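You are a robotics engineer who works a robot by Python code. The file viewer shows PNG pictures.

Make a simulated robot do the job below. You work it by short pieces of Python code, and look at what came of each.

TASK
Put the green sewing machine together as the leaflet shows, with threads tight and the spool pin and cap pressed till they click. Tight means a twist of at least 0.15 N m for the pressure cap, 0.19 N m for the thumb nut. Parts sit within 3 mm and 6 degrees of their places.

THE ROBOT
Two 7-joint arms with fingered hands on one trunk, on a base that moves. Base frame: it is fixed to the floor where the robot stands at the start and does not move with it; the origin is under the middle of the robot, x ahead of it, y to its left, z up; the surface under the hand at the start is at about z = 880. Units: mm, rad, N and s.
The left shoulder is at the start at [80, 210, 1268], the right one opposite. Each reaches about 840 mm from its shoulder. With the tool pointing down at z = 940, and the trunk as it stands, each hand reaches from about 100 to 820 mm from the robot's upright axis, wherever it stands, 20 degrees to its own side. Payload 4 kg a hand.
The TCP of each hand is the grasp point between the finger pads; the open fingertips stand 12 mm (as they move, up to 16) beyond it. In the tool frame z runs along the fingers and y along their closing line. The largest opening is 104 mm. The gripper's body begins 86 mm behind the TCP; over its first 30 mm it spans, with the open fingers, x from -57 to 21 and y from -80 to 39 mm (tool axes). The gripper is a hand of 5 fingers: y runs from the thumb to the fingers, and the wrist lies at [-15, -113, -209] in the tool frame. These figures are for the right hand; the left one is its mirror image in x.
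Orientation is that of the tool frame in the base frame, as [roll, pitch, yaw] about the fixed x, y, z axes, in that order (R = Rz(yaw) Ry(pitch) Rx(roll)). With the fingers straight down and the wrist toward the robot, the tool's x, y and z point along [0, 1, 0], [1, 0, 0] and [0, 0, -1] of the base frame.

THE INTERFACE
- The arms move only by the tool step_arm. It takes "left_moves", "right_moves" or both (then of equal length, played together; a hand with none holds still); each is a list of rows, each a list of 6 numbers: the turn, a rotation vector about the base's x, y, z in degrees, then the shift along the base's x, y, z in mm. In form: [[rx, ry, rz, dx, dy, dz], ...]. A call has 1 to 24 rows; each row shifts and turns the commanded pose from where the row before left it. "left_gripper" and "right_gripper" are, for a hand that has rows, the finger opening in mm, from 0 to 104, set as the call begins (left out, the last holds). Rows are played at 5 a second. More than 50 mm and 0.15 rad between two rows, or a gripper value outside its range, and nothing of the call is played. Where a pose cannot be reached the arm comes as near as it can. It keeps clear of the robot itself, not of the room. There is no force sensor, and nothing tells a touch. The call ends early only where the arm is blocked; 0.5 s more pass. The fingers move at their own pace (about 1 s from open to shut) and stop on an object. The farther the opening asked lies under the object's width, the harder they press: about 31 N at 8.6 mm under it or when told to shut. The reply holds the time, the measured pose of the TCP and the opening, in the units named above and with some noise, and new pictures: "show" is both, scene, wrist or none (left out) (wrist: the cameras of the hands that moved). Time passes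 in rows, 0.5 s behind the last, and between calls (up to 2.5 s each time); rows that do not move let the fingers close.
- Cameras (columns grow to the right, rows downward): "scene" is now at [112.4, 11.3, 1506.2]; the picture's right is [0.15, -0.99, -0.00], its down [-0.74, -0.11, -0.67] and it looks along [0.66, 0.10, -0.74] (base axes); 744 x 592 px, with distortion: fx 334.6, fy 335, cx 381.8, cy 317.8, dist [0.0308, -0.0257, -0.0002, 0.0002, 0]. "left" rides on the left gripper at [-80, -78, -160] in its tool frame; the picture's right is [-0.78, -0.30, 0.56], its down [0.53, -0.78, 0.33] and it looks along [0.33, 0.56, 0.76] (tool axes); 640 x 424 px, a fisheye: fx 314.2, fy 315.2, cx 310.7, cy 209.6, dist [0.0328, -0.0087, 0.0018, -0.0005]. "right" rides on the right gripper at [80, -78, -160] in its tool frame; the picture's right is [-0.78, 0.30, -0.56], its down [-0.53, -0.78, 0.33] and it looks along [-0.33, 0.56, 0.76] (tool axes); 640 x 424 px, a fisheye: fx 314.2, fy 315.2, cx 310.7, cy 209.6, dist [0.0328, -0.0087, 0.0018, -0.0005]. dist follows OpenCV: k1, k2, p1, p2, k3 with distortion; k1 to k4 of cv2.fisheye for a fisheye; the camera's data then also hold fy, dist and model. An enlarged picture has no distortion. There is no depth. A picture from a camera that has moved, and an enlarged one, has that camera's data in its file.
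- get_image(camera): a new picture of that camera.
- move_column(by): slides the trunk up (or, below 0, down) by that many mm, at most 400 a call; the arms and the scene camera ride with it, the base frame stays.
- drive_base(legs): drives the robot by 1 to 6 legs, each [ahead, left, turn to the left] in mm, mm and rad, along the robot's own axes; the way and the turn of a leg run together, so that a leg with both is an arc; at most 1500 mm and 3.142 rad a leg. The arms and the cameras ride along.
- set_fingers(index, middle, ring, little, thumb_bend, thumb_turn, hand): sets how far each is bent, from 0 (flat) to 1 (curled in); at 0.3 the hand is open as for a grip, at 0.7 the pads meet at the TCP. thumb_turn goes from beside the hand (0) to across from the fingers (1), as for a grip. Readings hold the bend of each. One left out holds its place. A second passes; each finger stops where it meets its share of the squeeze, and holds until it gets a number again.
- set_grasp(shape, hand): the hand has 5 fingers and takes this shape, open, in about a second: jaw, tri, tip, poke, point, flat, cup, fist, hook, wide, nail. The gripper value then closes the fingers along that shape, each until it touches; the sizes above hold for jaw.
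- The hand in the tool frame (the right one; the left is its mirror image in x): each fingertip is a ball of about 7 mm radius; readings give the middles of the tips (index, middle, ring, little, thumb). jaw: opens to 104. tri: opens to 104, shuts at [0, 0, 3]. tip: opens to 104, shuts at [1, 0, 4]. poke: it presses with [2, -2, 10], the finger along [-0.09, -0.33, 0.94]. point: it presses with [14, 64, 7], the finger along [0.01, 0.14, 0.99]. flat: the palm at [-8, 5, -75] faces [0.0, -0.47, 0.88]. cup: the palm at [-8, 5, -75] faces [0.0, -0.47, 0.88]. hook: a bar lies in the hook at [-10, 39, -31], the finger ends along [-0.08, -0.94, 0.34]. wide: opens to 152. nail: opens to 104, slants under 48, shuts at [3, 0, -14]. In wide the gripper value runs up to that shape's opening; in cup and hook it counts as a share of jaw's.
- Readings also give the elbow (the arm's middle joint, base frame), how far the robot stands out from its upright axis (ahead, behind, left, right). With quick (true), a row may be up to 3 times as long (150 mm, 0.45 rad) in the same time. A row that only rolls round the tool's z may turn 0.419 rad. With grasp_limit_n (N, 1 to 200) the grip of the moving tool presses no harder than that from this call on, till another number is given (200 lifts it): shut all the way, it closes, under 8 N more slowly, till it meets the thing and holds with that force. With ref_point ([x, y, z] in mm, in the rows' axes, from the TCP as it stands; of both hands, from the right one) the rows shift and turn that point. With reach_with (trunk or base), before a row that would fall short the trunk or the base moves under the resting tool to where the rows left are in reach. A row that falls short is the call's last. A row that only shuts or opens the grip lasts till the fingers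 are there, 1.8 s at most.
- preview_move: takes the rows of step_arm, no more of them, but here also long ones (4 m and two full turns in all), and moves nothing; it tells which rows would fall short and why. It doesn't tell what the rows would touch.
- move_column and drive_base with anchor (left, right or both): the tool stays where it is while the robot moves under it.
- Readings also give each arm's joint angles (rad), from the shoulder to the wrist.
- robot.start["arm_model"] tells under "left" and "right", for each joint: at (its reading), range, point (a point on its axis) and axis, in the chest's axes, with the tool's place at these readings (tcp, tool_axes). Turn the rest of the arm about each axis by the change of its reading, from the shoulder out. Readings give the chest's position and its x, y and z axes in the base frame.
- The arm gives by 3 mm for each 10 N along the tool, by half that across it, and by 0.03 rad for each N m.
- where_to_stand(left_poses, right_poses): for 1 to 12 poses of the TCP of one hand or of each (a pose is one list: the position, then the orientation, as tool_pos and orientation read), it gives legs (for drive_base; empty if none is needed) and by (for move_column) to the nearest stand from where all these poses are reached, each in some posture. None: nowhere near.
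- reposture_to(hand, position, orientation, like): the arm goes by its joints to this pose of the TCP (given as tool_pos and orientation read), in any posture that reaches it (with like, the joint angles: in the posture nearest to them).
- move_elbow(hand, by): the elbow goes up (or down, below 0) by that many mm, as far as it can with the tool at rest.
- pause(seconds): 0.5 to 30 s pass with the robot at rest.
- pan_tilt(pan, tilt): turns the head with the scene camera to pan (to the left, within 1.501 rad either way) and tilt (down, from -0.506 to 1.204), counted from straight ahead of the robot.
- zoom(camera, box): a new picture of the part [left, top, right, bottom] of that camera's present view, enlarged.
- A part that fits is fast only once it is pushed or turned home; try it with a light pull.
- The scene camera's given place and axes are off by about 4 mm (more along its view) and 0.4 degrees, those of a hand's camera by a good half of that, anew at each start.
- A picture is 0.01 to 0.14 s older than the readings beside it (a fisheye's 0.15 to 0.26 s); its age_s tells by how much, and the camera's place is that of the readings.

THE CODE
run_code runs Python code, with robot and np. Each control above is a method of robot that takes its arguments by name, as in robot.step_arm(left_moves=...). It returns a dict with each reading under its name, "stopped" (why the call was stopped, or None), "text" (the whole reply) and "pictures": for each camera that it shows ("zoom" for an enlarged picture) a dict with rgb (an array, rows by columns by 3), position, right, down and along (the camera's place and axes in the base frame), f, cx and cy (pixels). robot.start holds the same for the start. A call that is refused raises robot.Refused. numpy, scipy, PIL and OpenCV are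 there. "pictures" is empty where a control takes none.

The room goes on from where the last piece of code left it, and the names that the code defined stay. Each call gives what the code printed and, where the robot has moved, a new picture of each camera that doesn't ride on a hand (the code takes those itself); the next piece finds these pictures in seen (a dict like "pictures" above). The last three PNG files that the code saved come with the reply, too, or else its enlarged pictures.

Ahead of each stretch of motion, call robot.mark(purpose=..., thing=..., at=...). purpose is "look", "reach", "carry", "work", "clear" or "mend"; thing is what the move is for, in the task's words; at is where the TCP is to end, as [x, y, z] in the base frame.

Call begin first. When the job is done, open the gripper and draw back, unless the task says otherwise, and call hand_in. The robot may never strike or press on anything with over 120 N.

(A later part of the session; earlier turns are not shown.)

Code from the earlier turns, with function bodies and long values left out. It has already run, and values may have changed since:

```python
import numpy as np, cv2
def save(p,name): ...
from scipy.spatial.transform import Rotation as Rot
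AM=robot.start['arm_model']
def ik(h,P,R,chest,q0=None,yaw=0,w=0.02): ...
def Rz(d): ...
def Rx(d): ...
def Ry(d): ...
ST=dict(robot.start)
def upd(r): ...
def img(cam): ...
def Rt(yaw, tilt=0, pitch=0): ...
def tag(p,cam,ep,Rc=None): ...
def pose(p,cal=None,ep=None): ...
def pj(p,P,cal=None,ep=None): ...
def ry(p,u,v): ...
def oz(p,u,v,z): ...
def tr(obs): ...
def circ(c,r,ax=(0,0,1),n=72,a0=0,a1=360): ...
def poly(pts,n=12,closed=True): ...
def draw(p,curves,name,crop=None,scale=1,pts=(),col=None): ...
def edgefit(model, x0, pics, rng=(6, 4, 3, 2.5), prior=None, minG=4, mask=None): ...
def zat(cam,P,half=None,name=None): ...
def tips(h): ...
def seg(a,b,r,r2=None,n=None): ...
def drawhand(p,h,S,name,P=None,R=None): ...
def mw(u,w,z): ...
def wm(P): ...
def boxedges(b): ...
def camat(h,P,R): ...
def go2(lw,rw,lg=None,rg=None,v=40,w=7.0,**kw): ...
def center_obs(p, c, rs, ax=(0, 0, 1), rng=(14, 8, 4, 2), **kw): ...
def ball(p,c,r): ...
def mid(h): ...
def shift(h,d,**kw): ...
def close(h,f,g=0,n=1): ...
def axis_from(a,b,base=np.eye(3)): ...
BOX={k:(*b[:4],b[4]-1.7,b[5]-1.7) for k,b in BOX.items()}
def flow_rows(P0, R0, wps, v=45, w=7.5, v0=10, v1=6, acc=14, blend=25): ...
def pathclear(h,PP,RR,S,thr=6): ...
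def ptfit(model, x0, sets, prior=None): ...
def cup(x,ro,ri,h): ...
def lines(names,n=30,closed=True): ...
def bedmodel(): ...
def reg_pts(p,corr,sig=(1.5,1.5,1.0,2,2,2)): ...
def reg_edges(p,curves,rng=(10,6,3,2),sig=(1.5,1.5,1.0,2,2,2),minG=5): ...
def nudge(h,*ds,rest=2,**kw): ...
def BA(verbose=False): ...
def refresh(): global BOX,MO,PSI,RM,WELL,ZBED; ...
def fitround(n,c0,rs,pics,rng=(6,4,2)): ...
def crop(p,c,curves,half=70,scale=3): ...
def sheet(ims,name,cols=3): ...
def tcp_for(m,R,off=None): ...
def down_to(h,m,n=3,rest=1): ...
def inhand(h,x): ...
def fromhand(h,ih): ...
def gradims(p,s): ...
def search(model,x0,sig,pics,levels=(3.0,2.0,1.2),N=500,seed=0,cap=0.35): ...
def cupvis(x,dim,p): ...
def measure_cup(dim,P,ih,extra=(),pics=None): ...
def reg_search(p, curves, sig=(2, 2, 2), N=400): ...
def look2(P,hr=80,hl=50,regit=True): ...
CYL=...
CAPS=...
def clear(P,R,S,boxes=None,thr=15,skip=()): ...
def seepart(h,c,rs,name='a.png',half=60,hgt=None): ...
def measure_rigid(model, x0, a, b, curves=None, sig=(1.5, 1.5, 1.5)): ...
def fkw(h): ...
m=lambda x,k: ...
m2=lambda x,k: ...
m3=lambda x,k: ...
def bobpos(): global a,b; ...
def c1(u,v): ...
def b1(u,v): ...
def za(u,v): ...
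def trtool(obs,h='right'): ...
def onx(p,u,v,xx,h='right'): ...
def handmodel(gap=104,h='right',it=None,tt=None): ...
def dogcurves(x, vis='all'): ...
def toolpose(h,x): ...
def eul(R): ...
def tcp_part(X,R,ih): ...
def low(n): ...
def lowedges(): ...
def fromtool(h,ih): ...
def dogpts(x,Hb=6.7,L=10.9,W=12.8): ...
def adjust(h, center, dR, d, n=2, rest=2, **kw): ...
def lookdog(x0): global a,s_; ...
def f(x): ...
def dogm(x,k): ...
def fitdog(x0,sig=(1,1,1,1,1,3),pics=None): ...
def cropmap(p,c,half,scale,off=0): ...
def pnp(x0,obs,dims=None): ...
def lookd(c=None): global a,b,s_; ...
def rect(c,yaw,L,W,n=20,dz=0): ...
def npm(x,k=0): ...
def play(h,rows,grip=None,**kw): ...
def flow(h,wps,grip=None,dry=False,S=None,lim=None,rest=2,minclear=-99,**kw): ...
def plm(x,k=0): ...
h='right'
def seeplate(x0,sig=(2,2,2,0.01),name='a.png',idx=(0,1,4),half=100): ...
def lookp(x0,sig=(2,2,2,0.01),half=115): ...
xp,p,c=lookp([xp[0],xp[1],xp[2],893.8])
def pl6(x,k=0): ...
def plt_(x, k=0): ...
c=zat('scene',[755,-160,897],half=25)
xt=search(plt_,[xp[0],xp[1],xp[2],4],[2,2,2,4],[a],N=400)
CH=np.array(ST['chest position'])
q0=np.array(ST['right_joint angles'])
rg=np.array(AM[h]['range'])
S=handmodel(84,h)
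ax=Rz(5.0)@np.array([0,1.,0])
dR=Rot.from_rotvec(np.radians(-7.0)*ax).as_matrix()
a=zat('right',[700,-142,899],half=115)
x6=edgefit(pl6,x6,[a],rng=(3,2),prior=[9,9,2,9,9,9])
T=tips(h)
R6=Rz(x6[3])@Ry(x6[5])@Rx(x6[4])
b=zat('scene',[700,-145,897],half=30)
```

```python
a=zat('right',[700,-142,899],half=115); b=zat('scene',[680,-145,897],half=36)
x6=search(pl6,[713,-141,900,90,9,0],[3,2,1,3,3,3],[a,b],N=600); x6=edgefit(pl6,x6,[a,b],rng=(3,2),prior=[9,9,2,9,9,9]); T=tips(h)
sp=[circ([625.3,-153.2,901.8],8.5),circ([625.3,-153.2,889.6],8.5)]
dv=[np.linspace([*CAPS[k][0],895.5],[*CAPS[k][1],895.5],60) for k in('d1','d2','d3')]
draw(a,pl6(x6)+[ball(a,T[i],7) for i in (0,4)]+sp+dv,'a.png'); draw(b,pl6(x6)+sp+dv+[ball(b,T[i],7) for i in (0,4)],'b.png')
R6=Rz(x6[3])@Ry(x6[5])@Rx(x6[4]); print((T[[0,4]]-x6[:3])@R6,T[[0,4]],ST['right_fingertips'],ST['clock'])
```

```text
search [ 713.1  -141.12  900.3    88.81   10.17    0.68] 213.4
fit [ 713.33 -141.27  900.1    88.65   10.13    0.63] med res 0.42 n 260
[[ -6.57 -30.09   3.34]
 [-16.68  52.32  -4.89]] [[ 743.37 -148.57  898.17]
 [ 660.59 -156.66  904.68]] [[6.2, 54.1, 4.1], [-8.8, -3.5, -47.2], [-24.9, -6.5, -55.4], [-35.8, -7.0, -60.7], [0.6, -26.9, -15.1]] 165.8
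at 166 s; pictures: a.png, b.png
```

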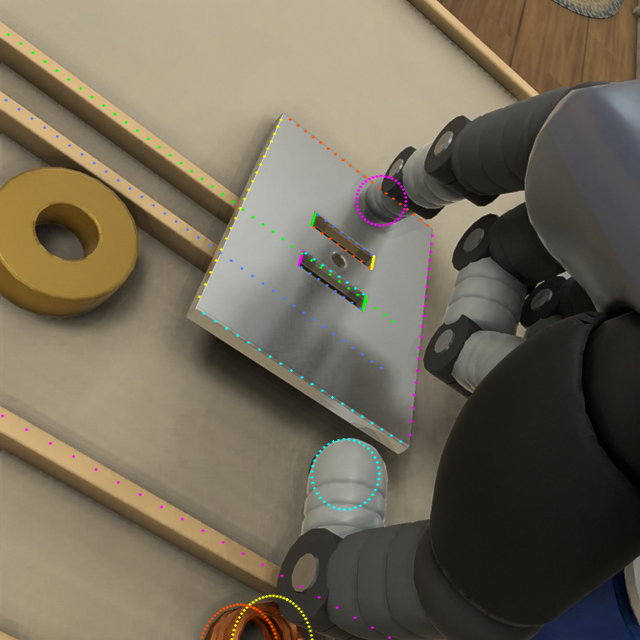

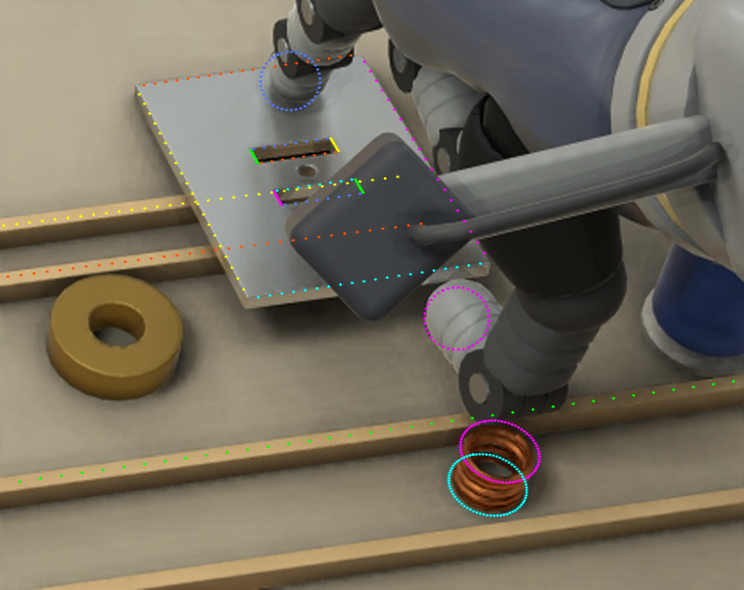

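```python
robot.mark(purpose='carry',thing='needle plate',at=[680,-155,898])
T=tips(h); ax=Rz(5.0)@np.array([0,1.,0]); dR=Rot.from_rotvec(np.radians(6.0)*ax).as_matrix()
adjust(h,T[0],dR,[-1,0,0.3],n=1,rest=0)
nudge(h,(-4,0.8,0.3),(-4.5,0.8,0.3),(0,0,5),(0,0,7),(5,3,12),rest=1)
a=zat('right',[705,-140,899],half=105); b=zat('scene',[700,-140,897],half=36)
x6=search(pl6,[705,-140,899.5,89,0,0],[3,2,1,3,4,2],[a,b],N=500); x6=edgefit(pl6,x6,[a,b],rng=(3,2),prior=[9,9,2,9,9,9]); T=tips(h)
draw(a,pl6(x6)+dv,'a.png'); draw(b,pl6(x6)+dv,'b.png')
```

```text
right t 166.4 pos [ 689.4 -157.   899.9] dev [ 1.21 -0.34  2.44] rot dev [ 0.17 -0.47  0.06] gap 68.1
right t 167.8 pos [ 685.5 -152.   921.7] dev [ 0.81  0.06 -0.36] rot dev [0.14 0.22 0.05] gap 62.6
search [ 708.08 -139.55  901.23   88.1    -0.36    0.25] 215.3
fit [ 706.67 -138.79  903.22   87.93    0.03    0.51] med res 0.37 n 233
at 168 s; pictures: scene, a.png, b.png
```

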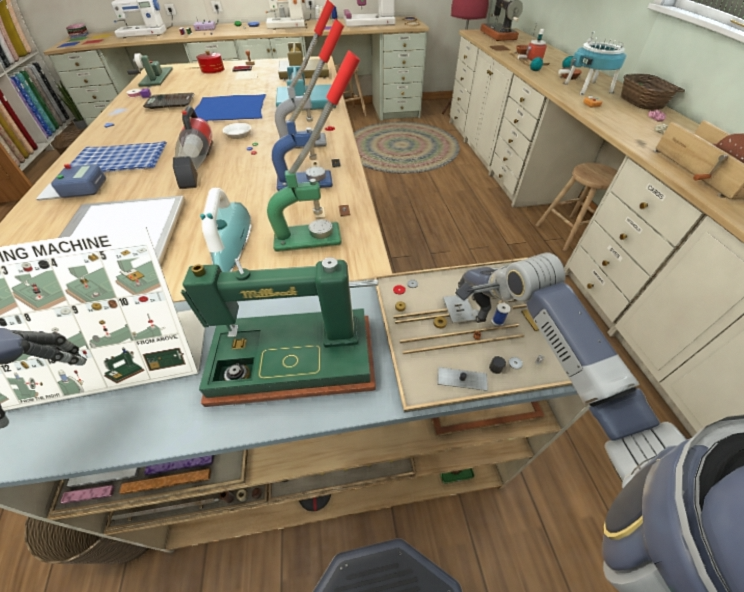

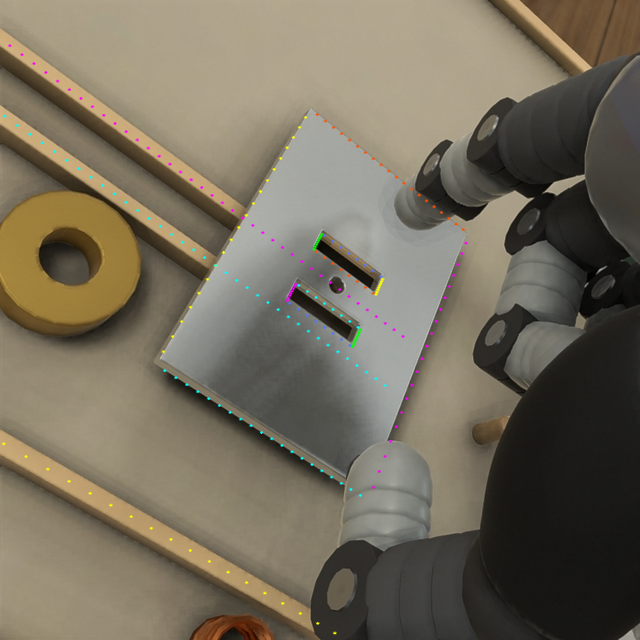

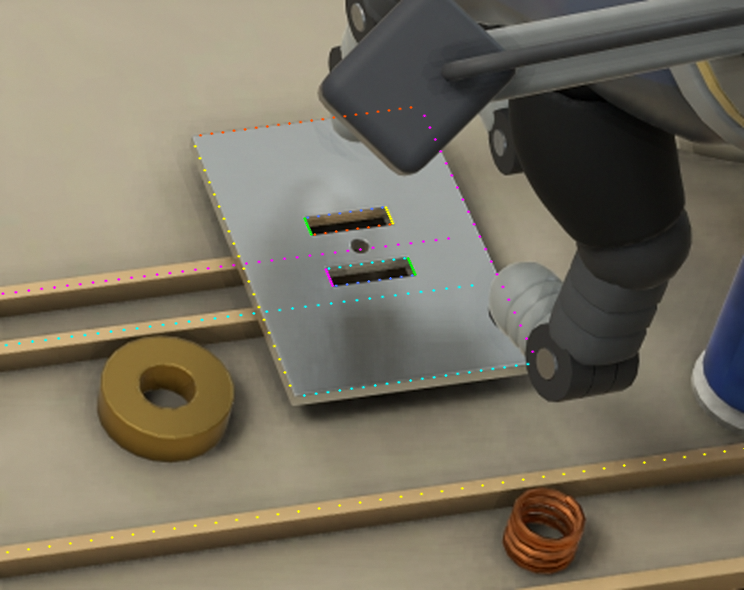

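```python
a=zat('right',[705,-140,899],half=105)
x6=search(pl6,[707,-139.5,899.5,88,0,0],[2,2,0.01,2,0.01,0.01],[a],N=300); x6=edgefit(pl6,x6,[a],rng=(3,2),prior=[9,9,2,9,1,1])
robot.mark(purpose='reach',thing='needle plate',at=[708,-137,900])
upd(robot.set_grasp(shape='tip',hand=h))
Rn=Rt(x6[3]-90,-52); Pm=np.array([x6[0],x6[1],897.0])
P1=tcp_for(Pm+[0,0,14],Rn)
flow(h,[(P1,Rn)],grip=92,v=40,w=7.5,v0=15,v1=10,lim=200,minclear=4)
print(ST['right_fingertips'],tips(h)[[0,4]])
a=zat('right',Pm,half=100); b=zat('scene',Pm,half=36); T=tips(h)
x7=search(pl6,x6,[1.5,1.5,1,1,0.5,0.5],[a],N=300); x7=edgefit(pl6,x7,[a],rng=(3,2),prior=[2,2,3,2,2,2])
draw(a,pl6(x7)+[ball(a,T[i],7) for i in (0,4)],'a.png'); draw(b,pl6(x6)+[ball(b,T[i],7) for i in (0,4)],'b.png')
```

```text
search [ 710.06 -139.77  899.51   88.2     0.01   -0.01] 116.8
fit [ 709.06 -139.3   900.77   87.88    0.29    0.18] med res 0.23 n 142
rows 10 near {} | every row is in reach
right t 171.3 pos [ 708.8 -137.4  913.8] dev [-0.86 -0.65  0.41] rot dev [-0.2  -0.01 -0.13] gap 94.4
elbow [374.1, -175.1, 1069.5] [0.534, 0.873, -1.417, 1.239, -0.202, -1.485, 0.506]
[[-0.7, 49.5, 4.7], [-8.8, -3.5, -47.2], [-24.9, -6.5, -55.4], [-35.8, -7.6, -62.0], [0.1, -52.7, 3.4]] [[ 758.1  -143.49  911.49]
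 [ 656.04 -137.95  911.62]]
search [ 707.41 -137.68  900.89   87.61   -0.28    0.25] 121.9
fit [ 707.39 -138.45  900.66   87.88   -0.08    0.1 ] med res 0.27 n 143
at 171 s; pictures: scene, a.png, b.png
```

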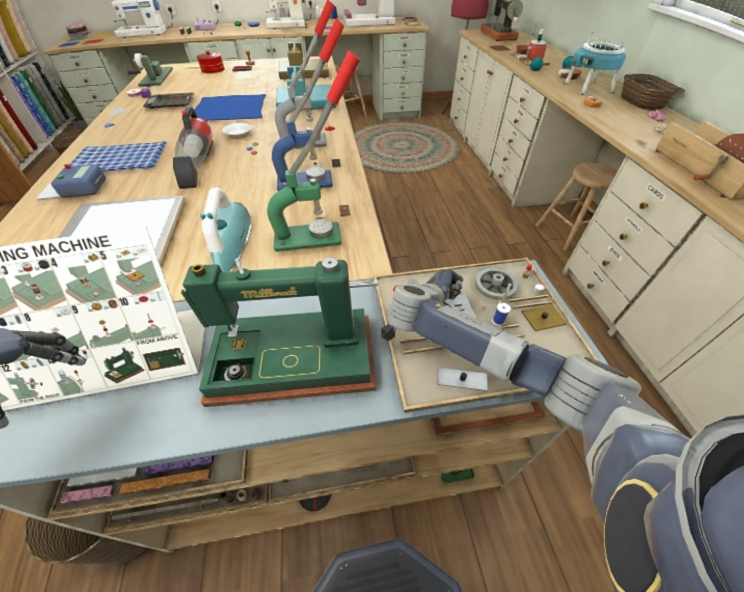

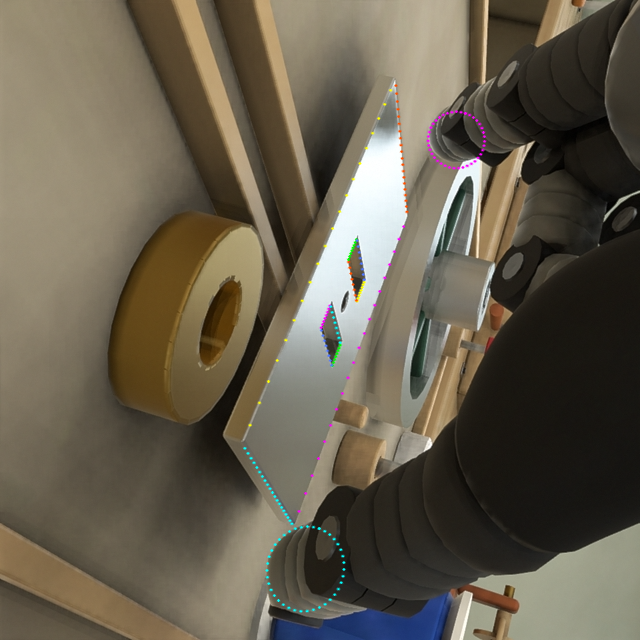

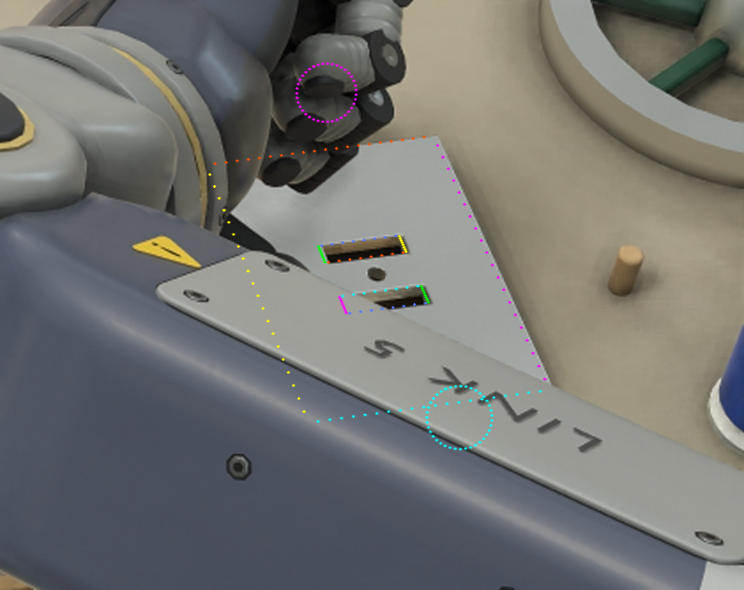

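```python
nudge(h,(0,1,-7),(0,0.7,-5),(0,0,-1.9),rest=2,grip=86)
print(ST['right_fingertips'],tips(h)[[0,4]])
def look6(x0,prior=(2,2,3,2,2,2),sig=(1.5,1.5,1,1,0.5,0.5),half=100):
    a=zat('right',x0[:3],half=half); T=tips(h)
    x=search(pl6,x0,sig,[a],N=300); x=edgefit(pl6,x,[a],rng=(3,2),prior=list(prior))
    draw(a,pl6(x)+[ball(a,T[i],7) for i in (0,4)],'a.png',pts=T[[0,4]])
    R6=Rz(x[3])@Ry(x[5])@Rx(x[4]); print((T[[0,4]]-x[:3])@R6); return x,a
x7,a=look6(x7)
T=tips(h); R6=Rz(x7[3]); 
b=zat('right',T[0],half=22); c=zat('right',T[4],half=32)
for q,i,nm,s_ in((b,0,'b.png',-1),(c,4,'c.png',1)):
    e=x7[:3]+R6@[0,s_*40.75,0]
    draw(q,[ball(q,T[i],7),np.linspace(e+R6@[-28,0,0],e+R6@[28,0,0],30),np.linspace(e+R6@[-28,0,-4],e+R6@[28,0,-4],30)],nm,pts=[T[i],e-[0,0,2]])
```

```text
right t 172.8 pos [ 710.6 -132.1  904.5] dev [0.94 2.95 5.01] rot dev [-0.6  -1.25  0.07] gap 24.2
[[-1.4, 22.3, 3.8], [-9.6, -4.2, -56.3], [-25.1, -7.6, -63.3], [-35.8, -7.2, -68.6], [5.2, -21.1, 3.6]] [[ 732.77 -136.76  903.8 ]
 [ 689.67 -131.05  897.71]]
search [ 708.36 -136.02  899.5    87.24    1.08   -0.61] 48.6
fit [ 708.48 -135.87  899.57   87.65    1.12   -1.42] med res 0.48 n 59
[[  0.21 -24.21   4.7 ]
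 [  4.    18.96  -2.32]]
at 173 s; pictures: scene, a.png, b.png, c.png
```

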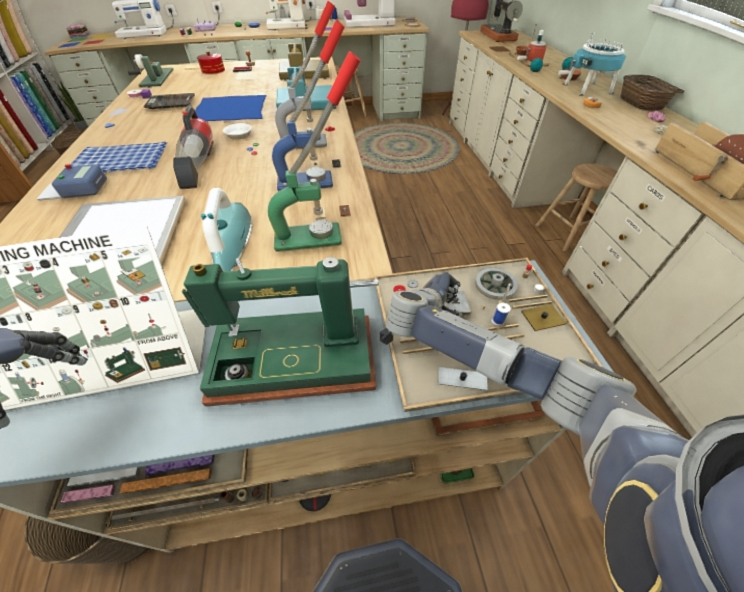

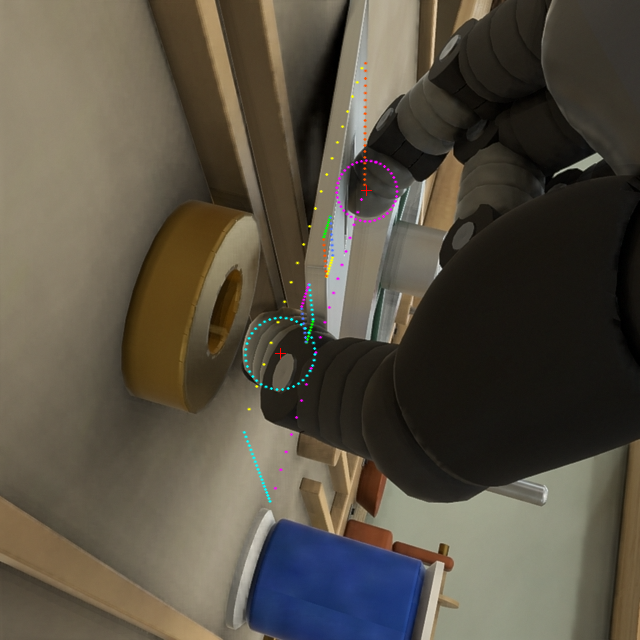

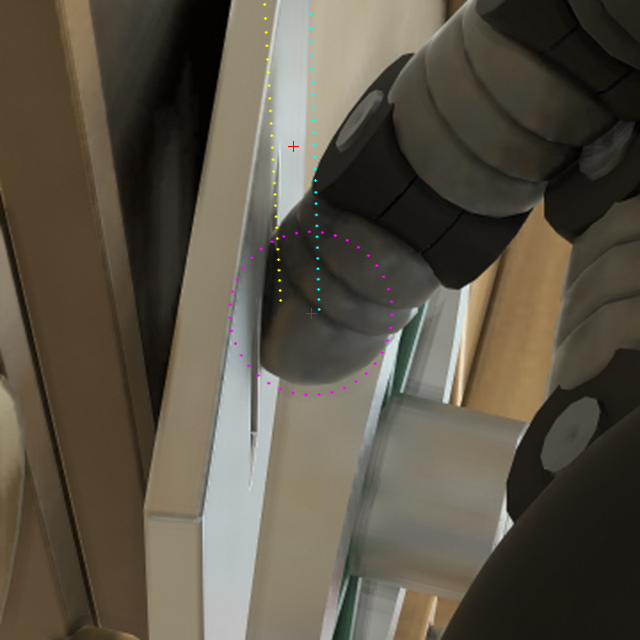

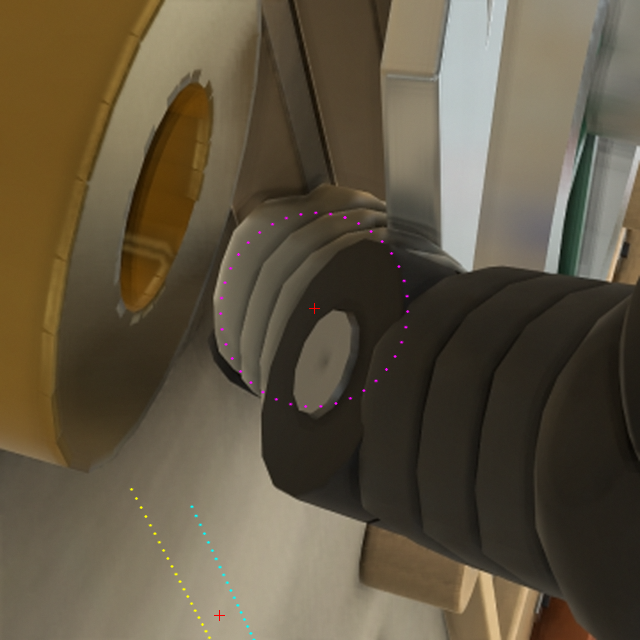

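```python
print(ST['text'])
b=zat('scene',[725,-138,897],half=45); save(b,'b.png'); save(img('right'),'a.png')
```

```text
clock: 172.8
left_tool_pos: [560.5, 601.8, 1052.6]
left_orientation: [3.139, 0.0, 0.905]
left_finger_gap: 103.8
left_shape: jaw
left_bend: [0.3, 0.3, 0.3, 0.3, 0.3, 0.97]
left_fingertips: [[-6.2, 57.0, 3.4], [11.0, 58.9, 4.6], [27.5, 59.6, 0.2], [42.7, 57.4, -19.4], [-0.1, -58.9, 1.7]]
left_joint angles: [1.384, 1.058, -0.923, 1.47, 1.412, -1.627, -0.785]
left_elbow: [223.1, 626.0, 1107.8]
right_tool_pos: [710.6, -132.1, 904.5]
right_orientation: [3.105, 0.917, 1.506]
right_finger_gap: 24.2
right_shape: tip
right_bend: [0.57, 0.99, 1.0, 1.0, 0.61, 0.98]
right_fingertips: [[-1.4, 22.3, 3.8], [-9.6, -4.2, -56.3], [-25.1, -7.6, -63.3], [-35.8, -7.2, -68.6], [5.2, -21.1, 3.6]]
right_joint angles: [0.518, 0.855, -1.426, 1.204, -0.234, -1.463, 0.545]
right_elbow: [375.4, -169.9, 1068.8]
right joints allow a turn about the tool's z of: [1.222, -1.92]
trunk travel left (down, up): [-642.0, 198.0]
robot x, y, heading: [110.0, 168.7, -0.002]
stands out: [647.0, 270.0, 570.0, 413.0]
chest position: [113.8, 168.2, 1266.7]
chest axes: [[1.0, -0.003, -0.0009], [0.003, 1.0, -0.0017], [0.0009, 0.0016, 1.0]]
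head pan, tilt: [-0.199, 0.869]
at 173 s; pictures: b.png, a.png
```

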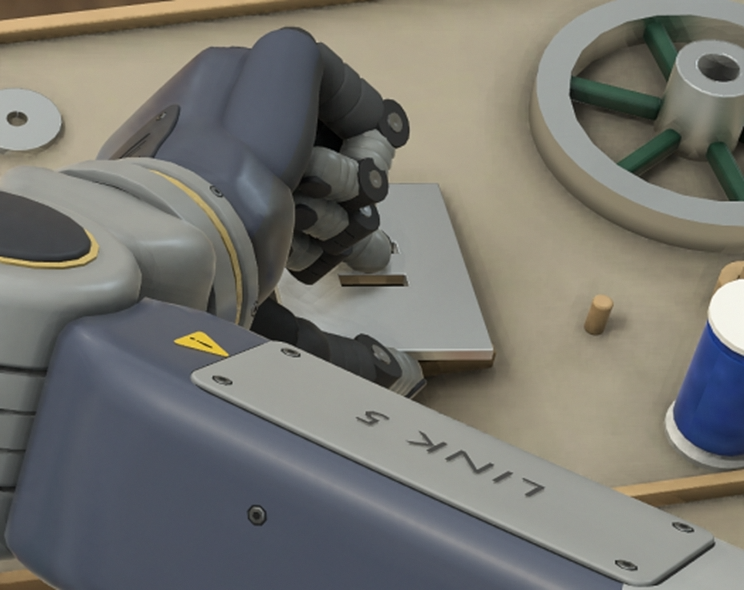

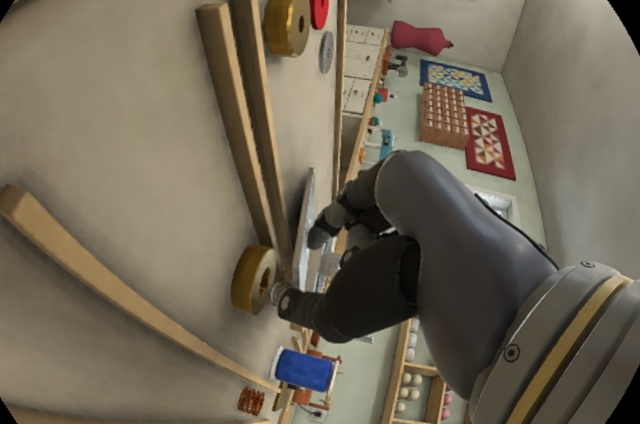

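```python
print(oz(b,494,351,902),oz(b,441,183,893.8))
a=zat('right',[725,-137,898],half=80)
def pl6v(x,k=0):
    c=pl6(x); return c
x6=search(pl6,[735,-138,897.8,82,6,0],[3,2,0.7,3,1.5,0.5],[b],N=600); draw(b,pl6(x6),'b.png')
robot.mark(purpose='mend',thing='needle plate',at=[680,-135,905])
nudge(h,(0,0,3.5),rest=2,grip=42); print(ST['right_fingertips'],tips(h)[[0,4]])
b=zat('scene',[725,-138,897],half=45); x6=search(pl6,x6,[4,2,0.7,3,1.5,0.5],[b],N=600); T=tips(h); draw(b,pl6(x6)+[ball(b,T[i],7) for i in (0,4)],'c.png')
a=zat('right',[715,-137,898],half=80); draw(a,pl6(x6)+[ball(a,T[i],7) for i in (0,4)],'a.png')
```

```text
[ 689.7  -161.96  902.  ] [ 764.43 -175.8   893.8 ]
search [ 732.29 -139.75  898.82   79.93    9.1     0.16] 77.9
right t 173.9 pos [ 709.  -134.4  903.3] dev [-0.66  0.65  0.31] rot dev [-0.25  0.03 -0.13] gap 45.3
[[-1.4, 29.9, 4.1], [-8.7, -3.2, -50.3], [-24.8, -6.8, -59.1], [-35.7, -7.8, -65.8], [0.3, -29.4, 2.5]] [[ 738.72 -139.67  901.89]
 [ 679.55 -135.04  901.54]]
search [ 734.37 -140.81  898.23   79.4     6.83   -0.18] 83.7
at 174 s; pictures: scene, b.png, c.png, a.png
```

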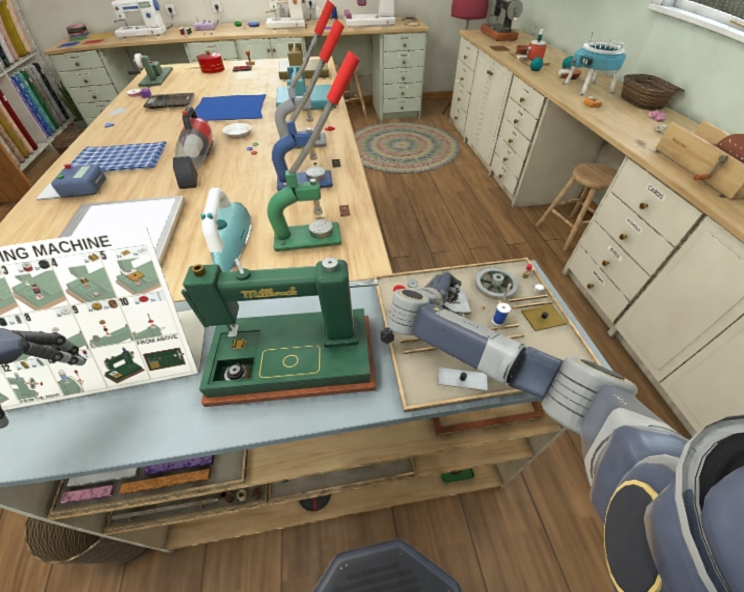

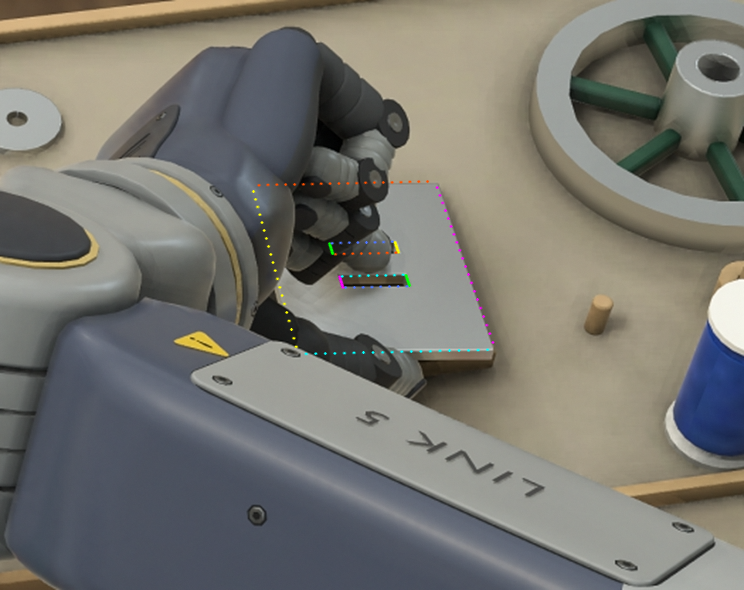

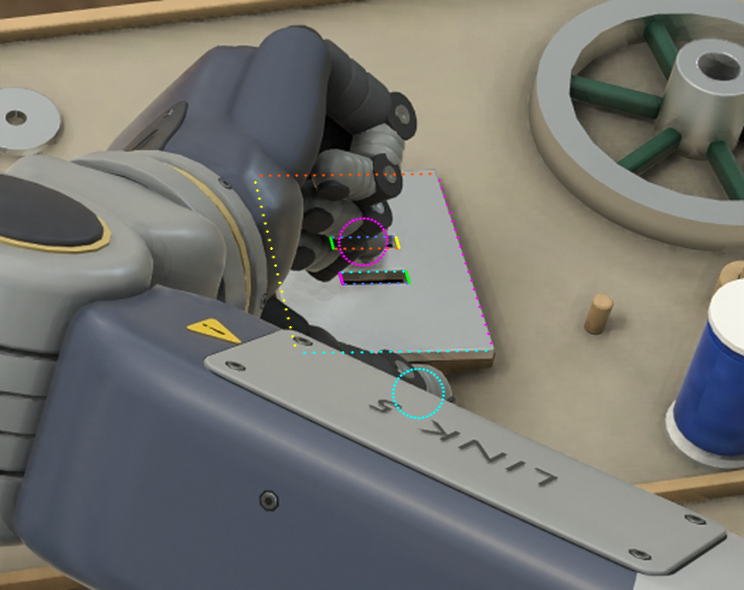

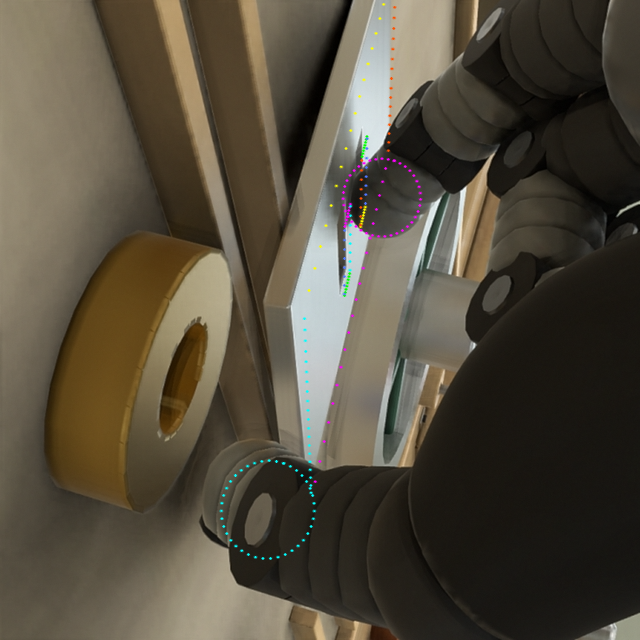

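```python
nudge(h,(0,0,-1.3),(-9,0.3,0.9),(-11,0.4,1.1),(-8.5,0.3,0.3),(0,0,6),rest=0)
nudge(h,(12,0,7),(13,0,0),rest=3,grip=86)
print(ST['right_fingertips'],tips(h)[[0,4]])
b=zat('scene',[706,-138,897],half=40); a=zat('right',[706,-139,899],half=100)
x6=search(pl6,[706,-140,900,80,0,0],[4,2,0.7,4,2,0.5],[a],N=700); x6=edgefit(pl6,x6,[a],rng=(3,2),prior=[3,3,3,3,3,3]); T=tips(h); draw(b,pl6(x6)+[ball(b,T[i],7) for i in (0,4)],'b.png')
draw(a,pl6(x6)+[ball(a,T[i],7) for i in (0,4)],'a.png')
```

```text
right t 175.5 pos [ 680.5 -135.6  910.8] dev [-0.66 -1.55  0.81] rot dev [-0.08 -0.02 -0.02] gap 40.8
right t 176.7 pos [ 706.6 -133.9  916.4] dev [ 0.44  0.15 -0.59] rot dev [-0.31  0.03 -0.07] gap 85.1
[[-0.4, 50.4, 4.0], [-9.3, -4.4, -48.3], [-25.1, -6.8, -54.6], [-36.3, -8.5, -62.0], [-0.8, -50.9, 2.8]] [[ 756.83 -139.24  914.25]
 [ 655.63 -134.66  915.34]]
search [ 707.71 -134.69  899.61   79.96    0.25   -0.29] 125.5
fit [ 707.73 -134.78  899.56   79.51    0.32   -0.1 ] med res 0.26 n 150
at 177 s; pictures: scene, b.png, a.png
```

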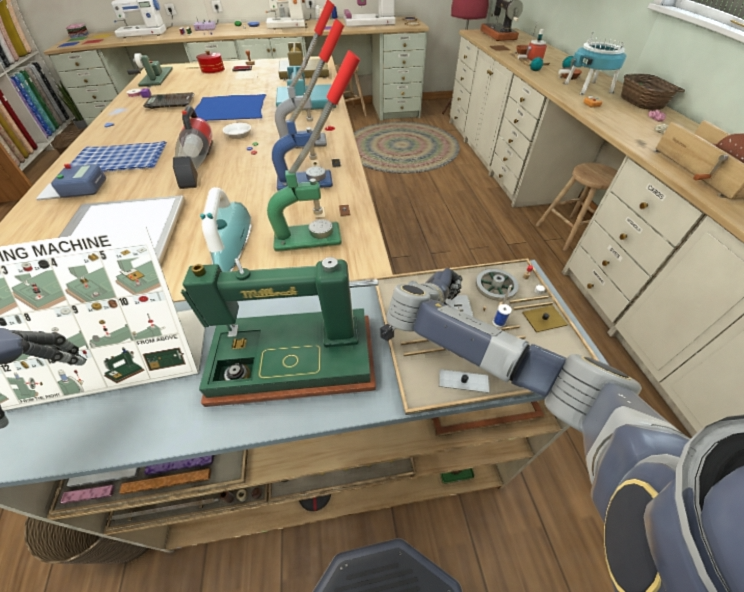

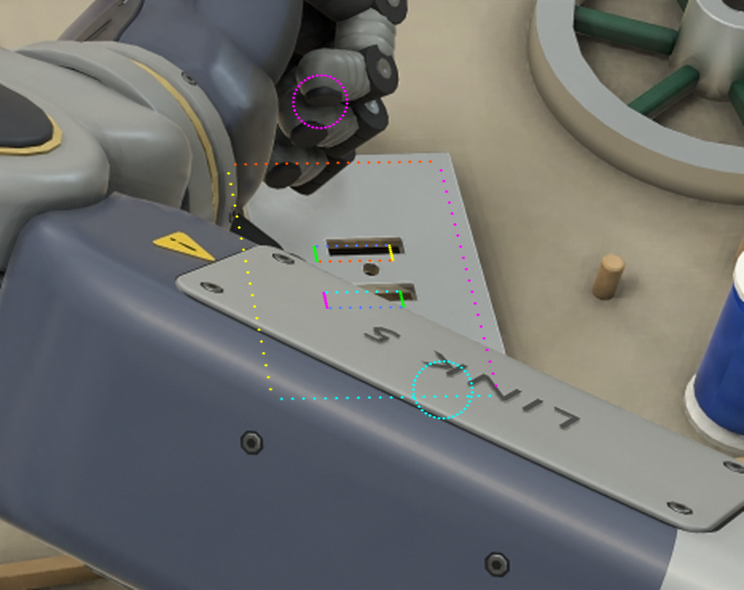

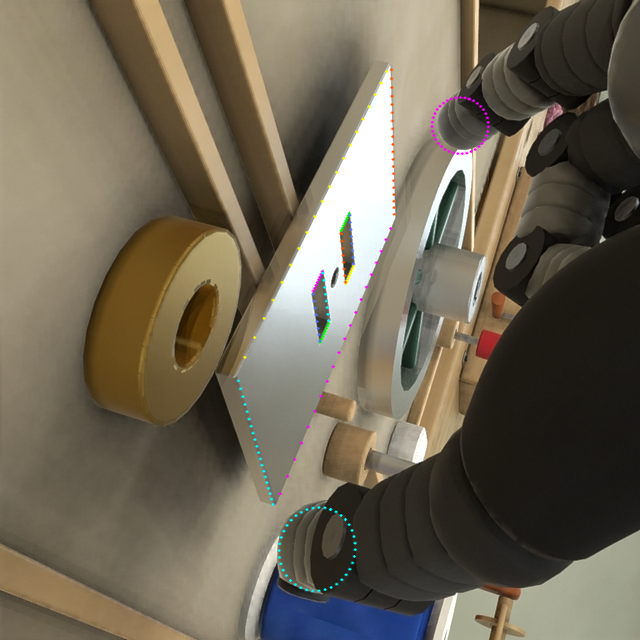

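```python
def traym(x,k=0):
    R=Rz(x[2]); c=np.array([667,-170,0]); f=lambda P:(np.array(P,float)-c)@R.T+c+[x[0],x[1],0]
    out=[f(circ([773.2,-265,917.4],13)),f(circ([773.2,-265,917.4],6.3,n=30)),f(circ([656.9,-219.1,939.8],14.5)),f(circ([656.9,-219.1,939.8],3.9,n=20)),f(circ([541.9,-207.2,892],13.9)),f(circ([806.7,-16.1,891.9],16)),f(circ([820.2,-55.3,892],13.9))]
    C=[[526.8,-29.6,891.5],[493.3,-122.6,891.5],[529.7,-136.4,891.5],[564.2,-43.1,891.5]]
    out+=[f(np.linspace(C[i],C[(i+1)%4],25)) for i in range(4)]
    return out
zs_=[zat('scene',P,half=50) for P in([720,-250,900],[530,-110,892],[790,-40,892])]
def traymv(x,k):
    o=traym(x); return [o[:4],o[7:],o[5:7]][k]
xt=search(traymv,[-4,0,0],[4,4,0.7],zs_,N=400); xt=edgefit(traymv,xt,zs_,rng=(3,2))
for q,k,nm in zip(zs_,range(3),('a.png','b.png','c.png')): draw(q,traymv(xt,k),nm)
```

```text
search [-4.51  0.25  0.33] 319.5
fit [-4.49  0.12  0.32] med res 0.27 n 344
at 177 s; pictures: a.png, b.png, c.png
```

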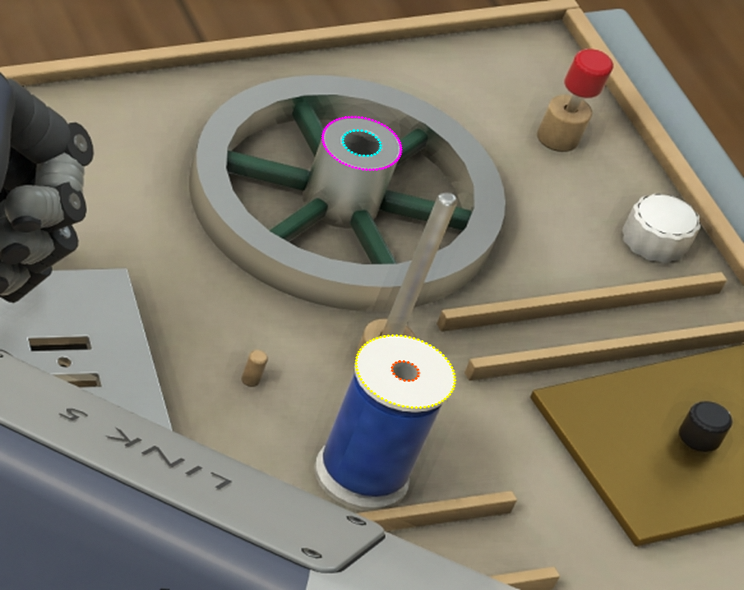

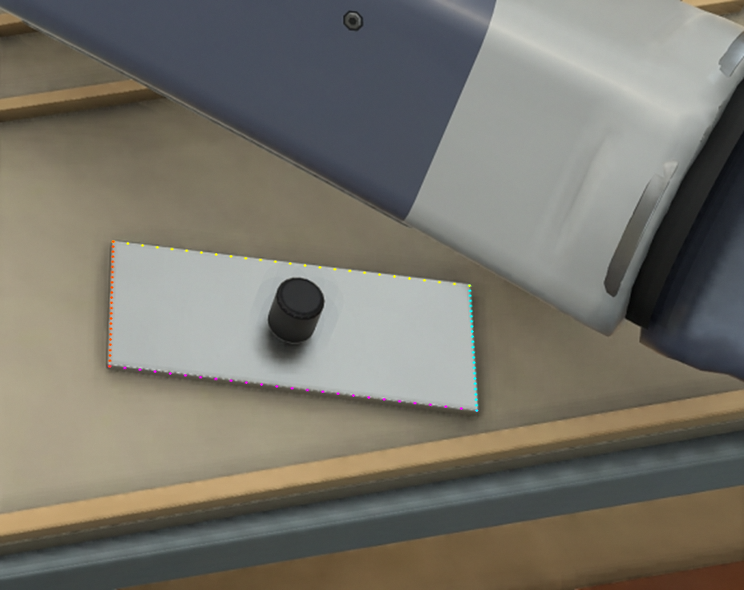

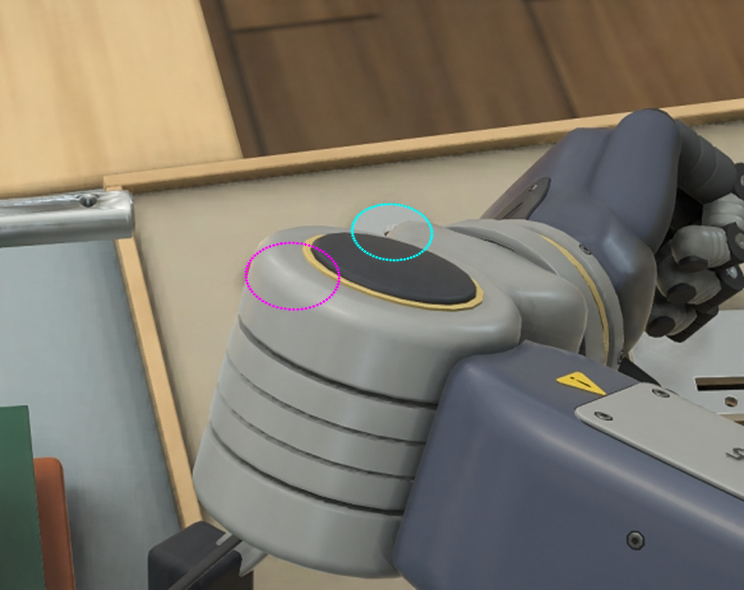

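```python
def trayf(P,x=xt):
    P=np.array(P,float); c=np.array([667,-170]); q=P.copy(); q[:2]=Rz(x[2])[:2,:2]@(P[:2]-c)+c+x[:2]; return q
for k in CAPS: CAPS[k]=tuple(list(trayf(v)) for v in CAPS[k])
for k in CYL: CYL[k]=(*trayf(CYL[k][:2]),*CYL[k][2:])
BOX['wood']=(-108,70,-276,62,886,903)
robot.mark(purpose='reach',thing='needle plate',at=[708,-133,899])
Rn=Rt(-10.5,-48); off=(np.array(ST['right_fingertips'][0])+ST['right_fingertips'][4])/2*0.5+np.array([0,-0.5,3.5])*0.5
Pm=np.array([707.9,-135.7,896.9]); P1=Pm-Rn@off
print(P1,clear(P1,Rn,handmodel(86,h),thr=20))
flow(h,[(P1+[0,0,11],Rn),(P1,Rn)],v=12,w=6,v0=8,v1=3,acc=4,blend=3,minclear=0)
print(ST['right_fingertips'],tips(h)[[0,4]])
x7,a=look6(x6)
def tipcrops(x7):
    T=tips(h); R6=Rz(x7[3])@Ry(x7[5])@Rx(x7[4])
    b=zat('right',T[0],half=22); c=zat('right',T[4],half=32)
    for q,i,nm,s_ in((b,0,'b.png',-1),(c,4,'c.png',1)):
        e=x7[:3]+R6@[0,s_*40.75,0]
        draw(q,[ball(q,T[i],7),np.linspace(e+R6@[-28,0,0],e+R6@[28,0,0],30),np.linspace(e+R6@[-28,0,-4],e+R6@[28,0,-4],30)],nm,pts=[T[i],e+R6@[0,s_*7,-2]])
tipcrops(x7)
```

```text
[ 708.77 -133.05  898.99] {'shaft': (12.2, [-15, -113, -209]), 'bedR': (15.9, [83, -84, -171]), 'collar': (7.3, [0, -51, -20]), 'd3': (13.1, [0, -50, 2])}
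rows 5 near {} | every row is in reach
right t 178.2 pos [ 709.9 -134.   900.3] dev [ 1.13 -0.95  1.31] rot dev [ 0.07  0.13 -0.01] gap 85.1
elbow [392.2, -156.9, 1070.3] [0.436, 0.878, -1.316, 1.117, -0.161, -1.529, 0.595]
[[-0.4, 50.4, 4.0], [-9.3, -4.4, -48.3], [-25.1, -6.8, -54.6], [-36.3, -8.5, -62.0], [-0.8, -50.9, 2.8]] [[ 758.86 -146.38  897.8 ]
 [ 659.37 -127.28  899.14]]
search [ 708.91 -136.23  900.07   81.01    0.15    0.46] 104.8
fit [ 708.56 -136.41  900.03   80.09    0.03    0.25] med res 0.43 n 131
[[ -1.15 -51.26  -2.21]
 [  0.53  50.02  -0.92]]
at 178 s; pictures: scene, a.png, b.png, c.png
```

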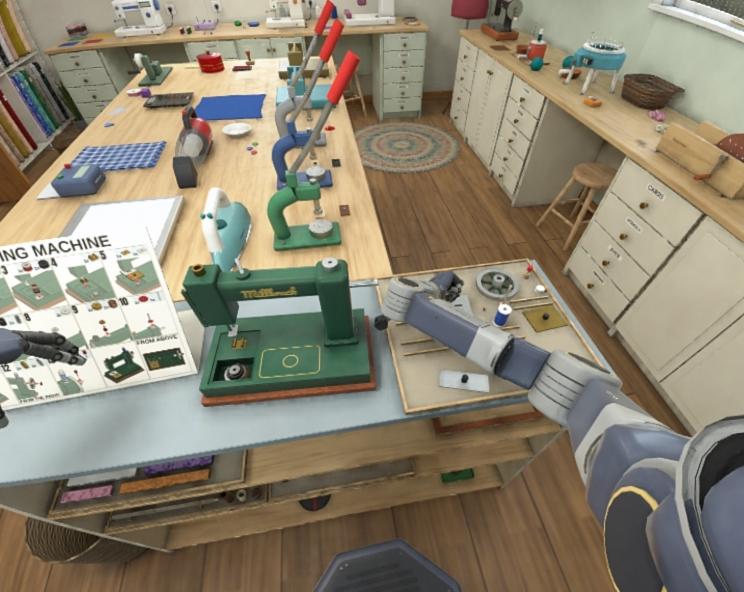

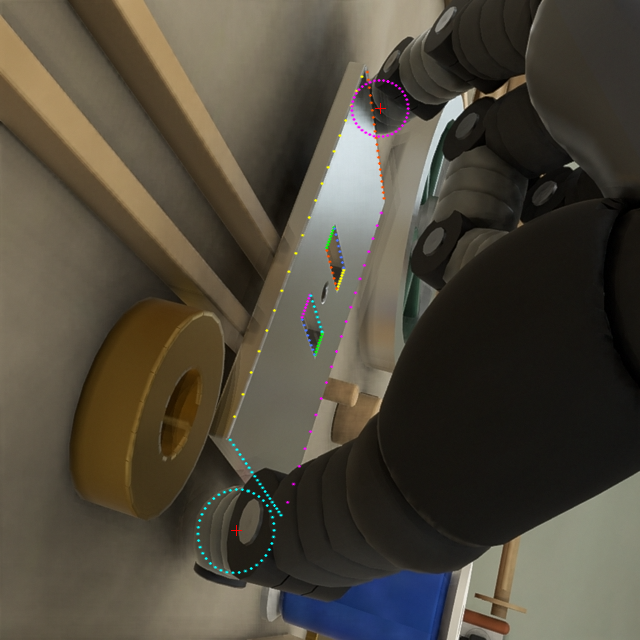

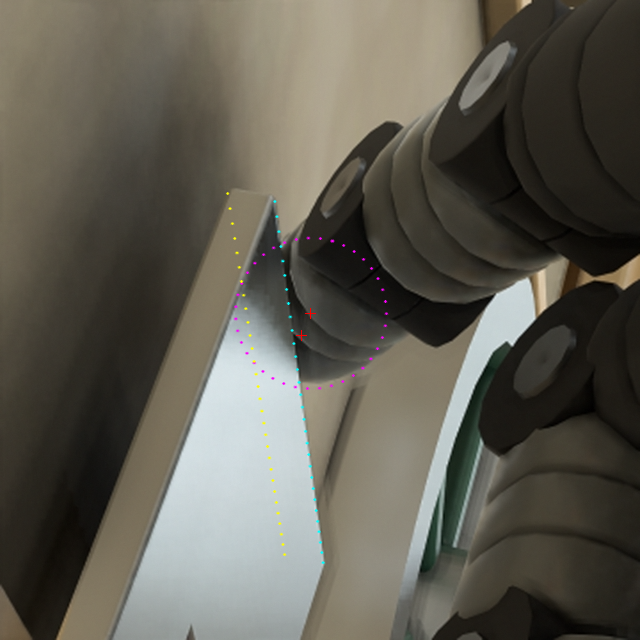

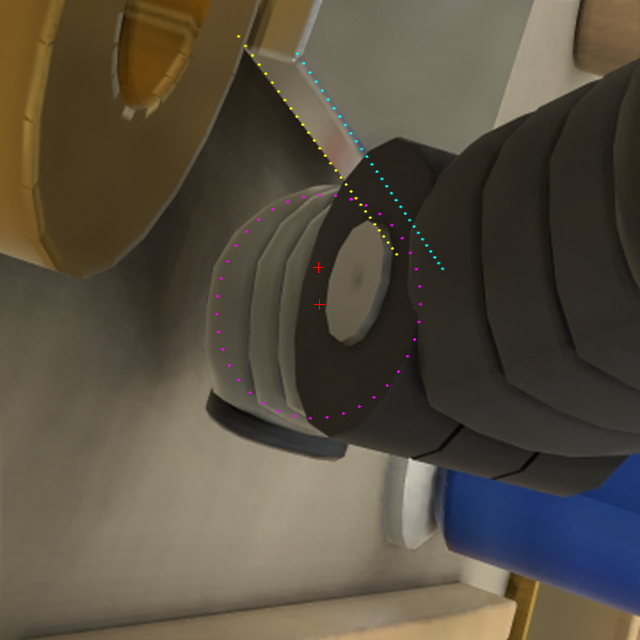

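```python
ax=Rz(-10.5)@np.array([0,-0.5,0.])
nudge(h,(*ax,-0.3,0.3,-1.7),rest=1)
robot.mark(purpose='carry',thing='needle plate',at=list(mw(-4,0,946)))
close(h,14,n=1)
nudge(h,(0,0,4),(0,0,8),rest=2)
print(ST['right_fingertips'])
x8,a=look6(x7+[0,0,11,0,0,0],sig=(1.5,1.5,3,1,1,1),prior=(2,2,3,2,4,4))
tipcrops(x8)
```

```text
right t 178.8 pos [ 709.9 -132.2  897.7] dev [1.43 0.55 0.41] rot dev [-0.07  0.34 -0.18] gap 85.1
right t 179.9 pos [ 709.8 -132.1  897.7] dev [1.33 0.65 0.41] rot dev [-0.07  0.34 -0.18] gap 77.3
tips [0.3, 44.8, 3.3] [0.4, -46.9, 3.0] mid [ 708.38 -133.98  895.33]
right t 181.1 pos [ 707.7 -132.2  910.5] dev [-0.77  0.55  1.21] rot dev [-0.07  0.34 -0.18] gap 77.3
[[0.3, 44.8, 3.3], [-8.3, -2.6, -57.5], [-25.5, -5.1, -64.9], [-37.1, -5.5, -69.5], [-0.7, -46.3, 2.2]]
search [ 706.86 -136.42  912.91   81.26    0.37   -2.4 ] 96.5
fit [ 706.96 -136.58  912.9    80.88   -0.09   -2.58] med res 0.37 n 125
[[  0.75 -44.76  -4.79]
 [  3.44  46.3   -3.57]]
at 181 s; pictures: scene, a.png, b.png, c.png
```

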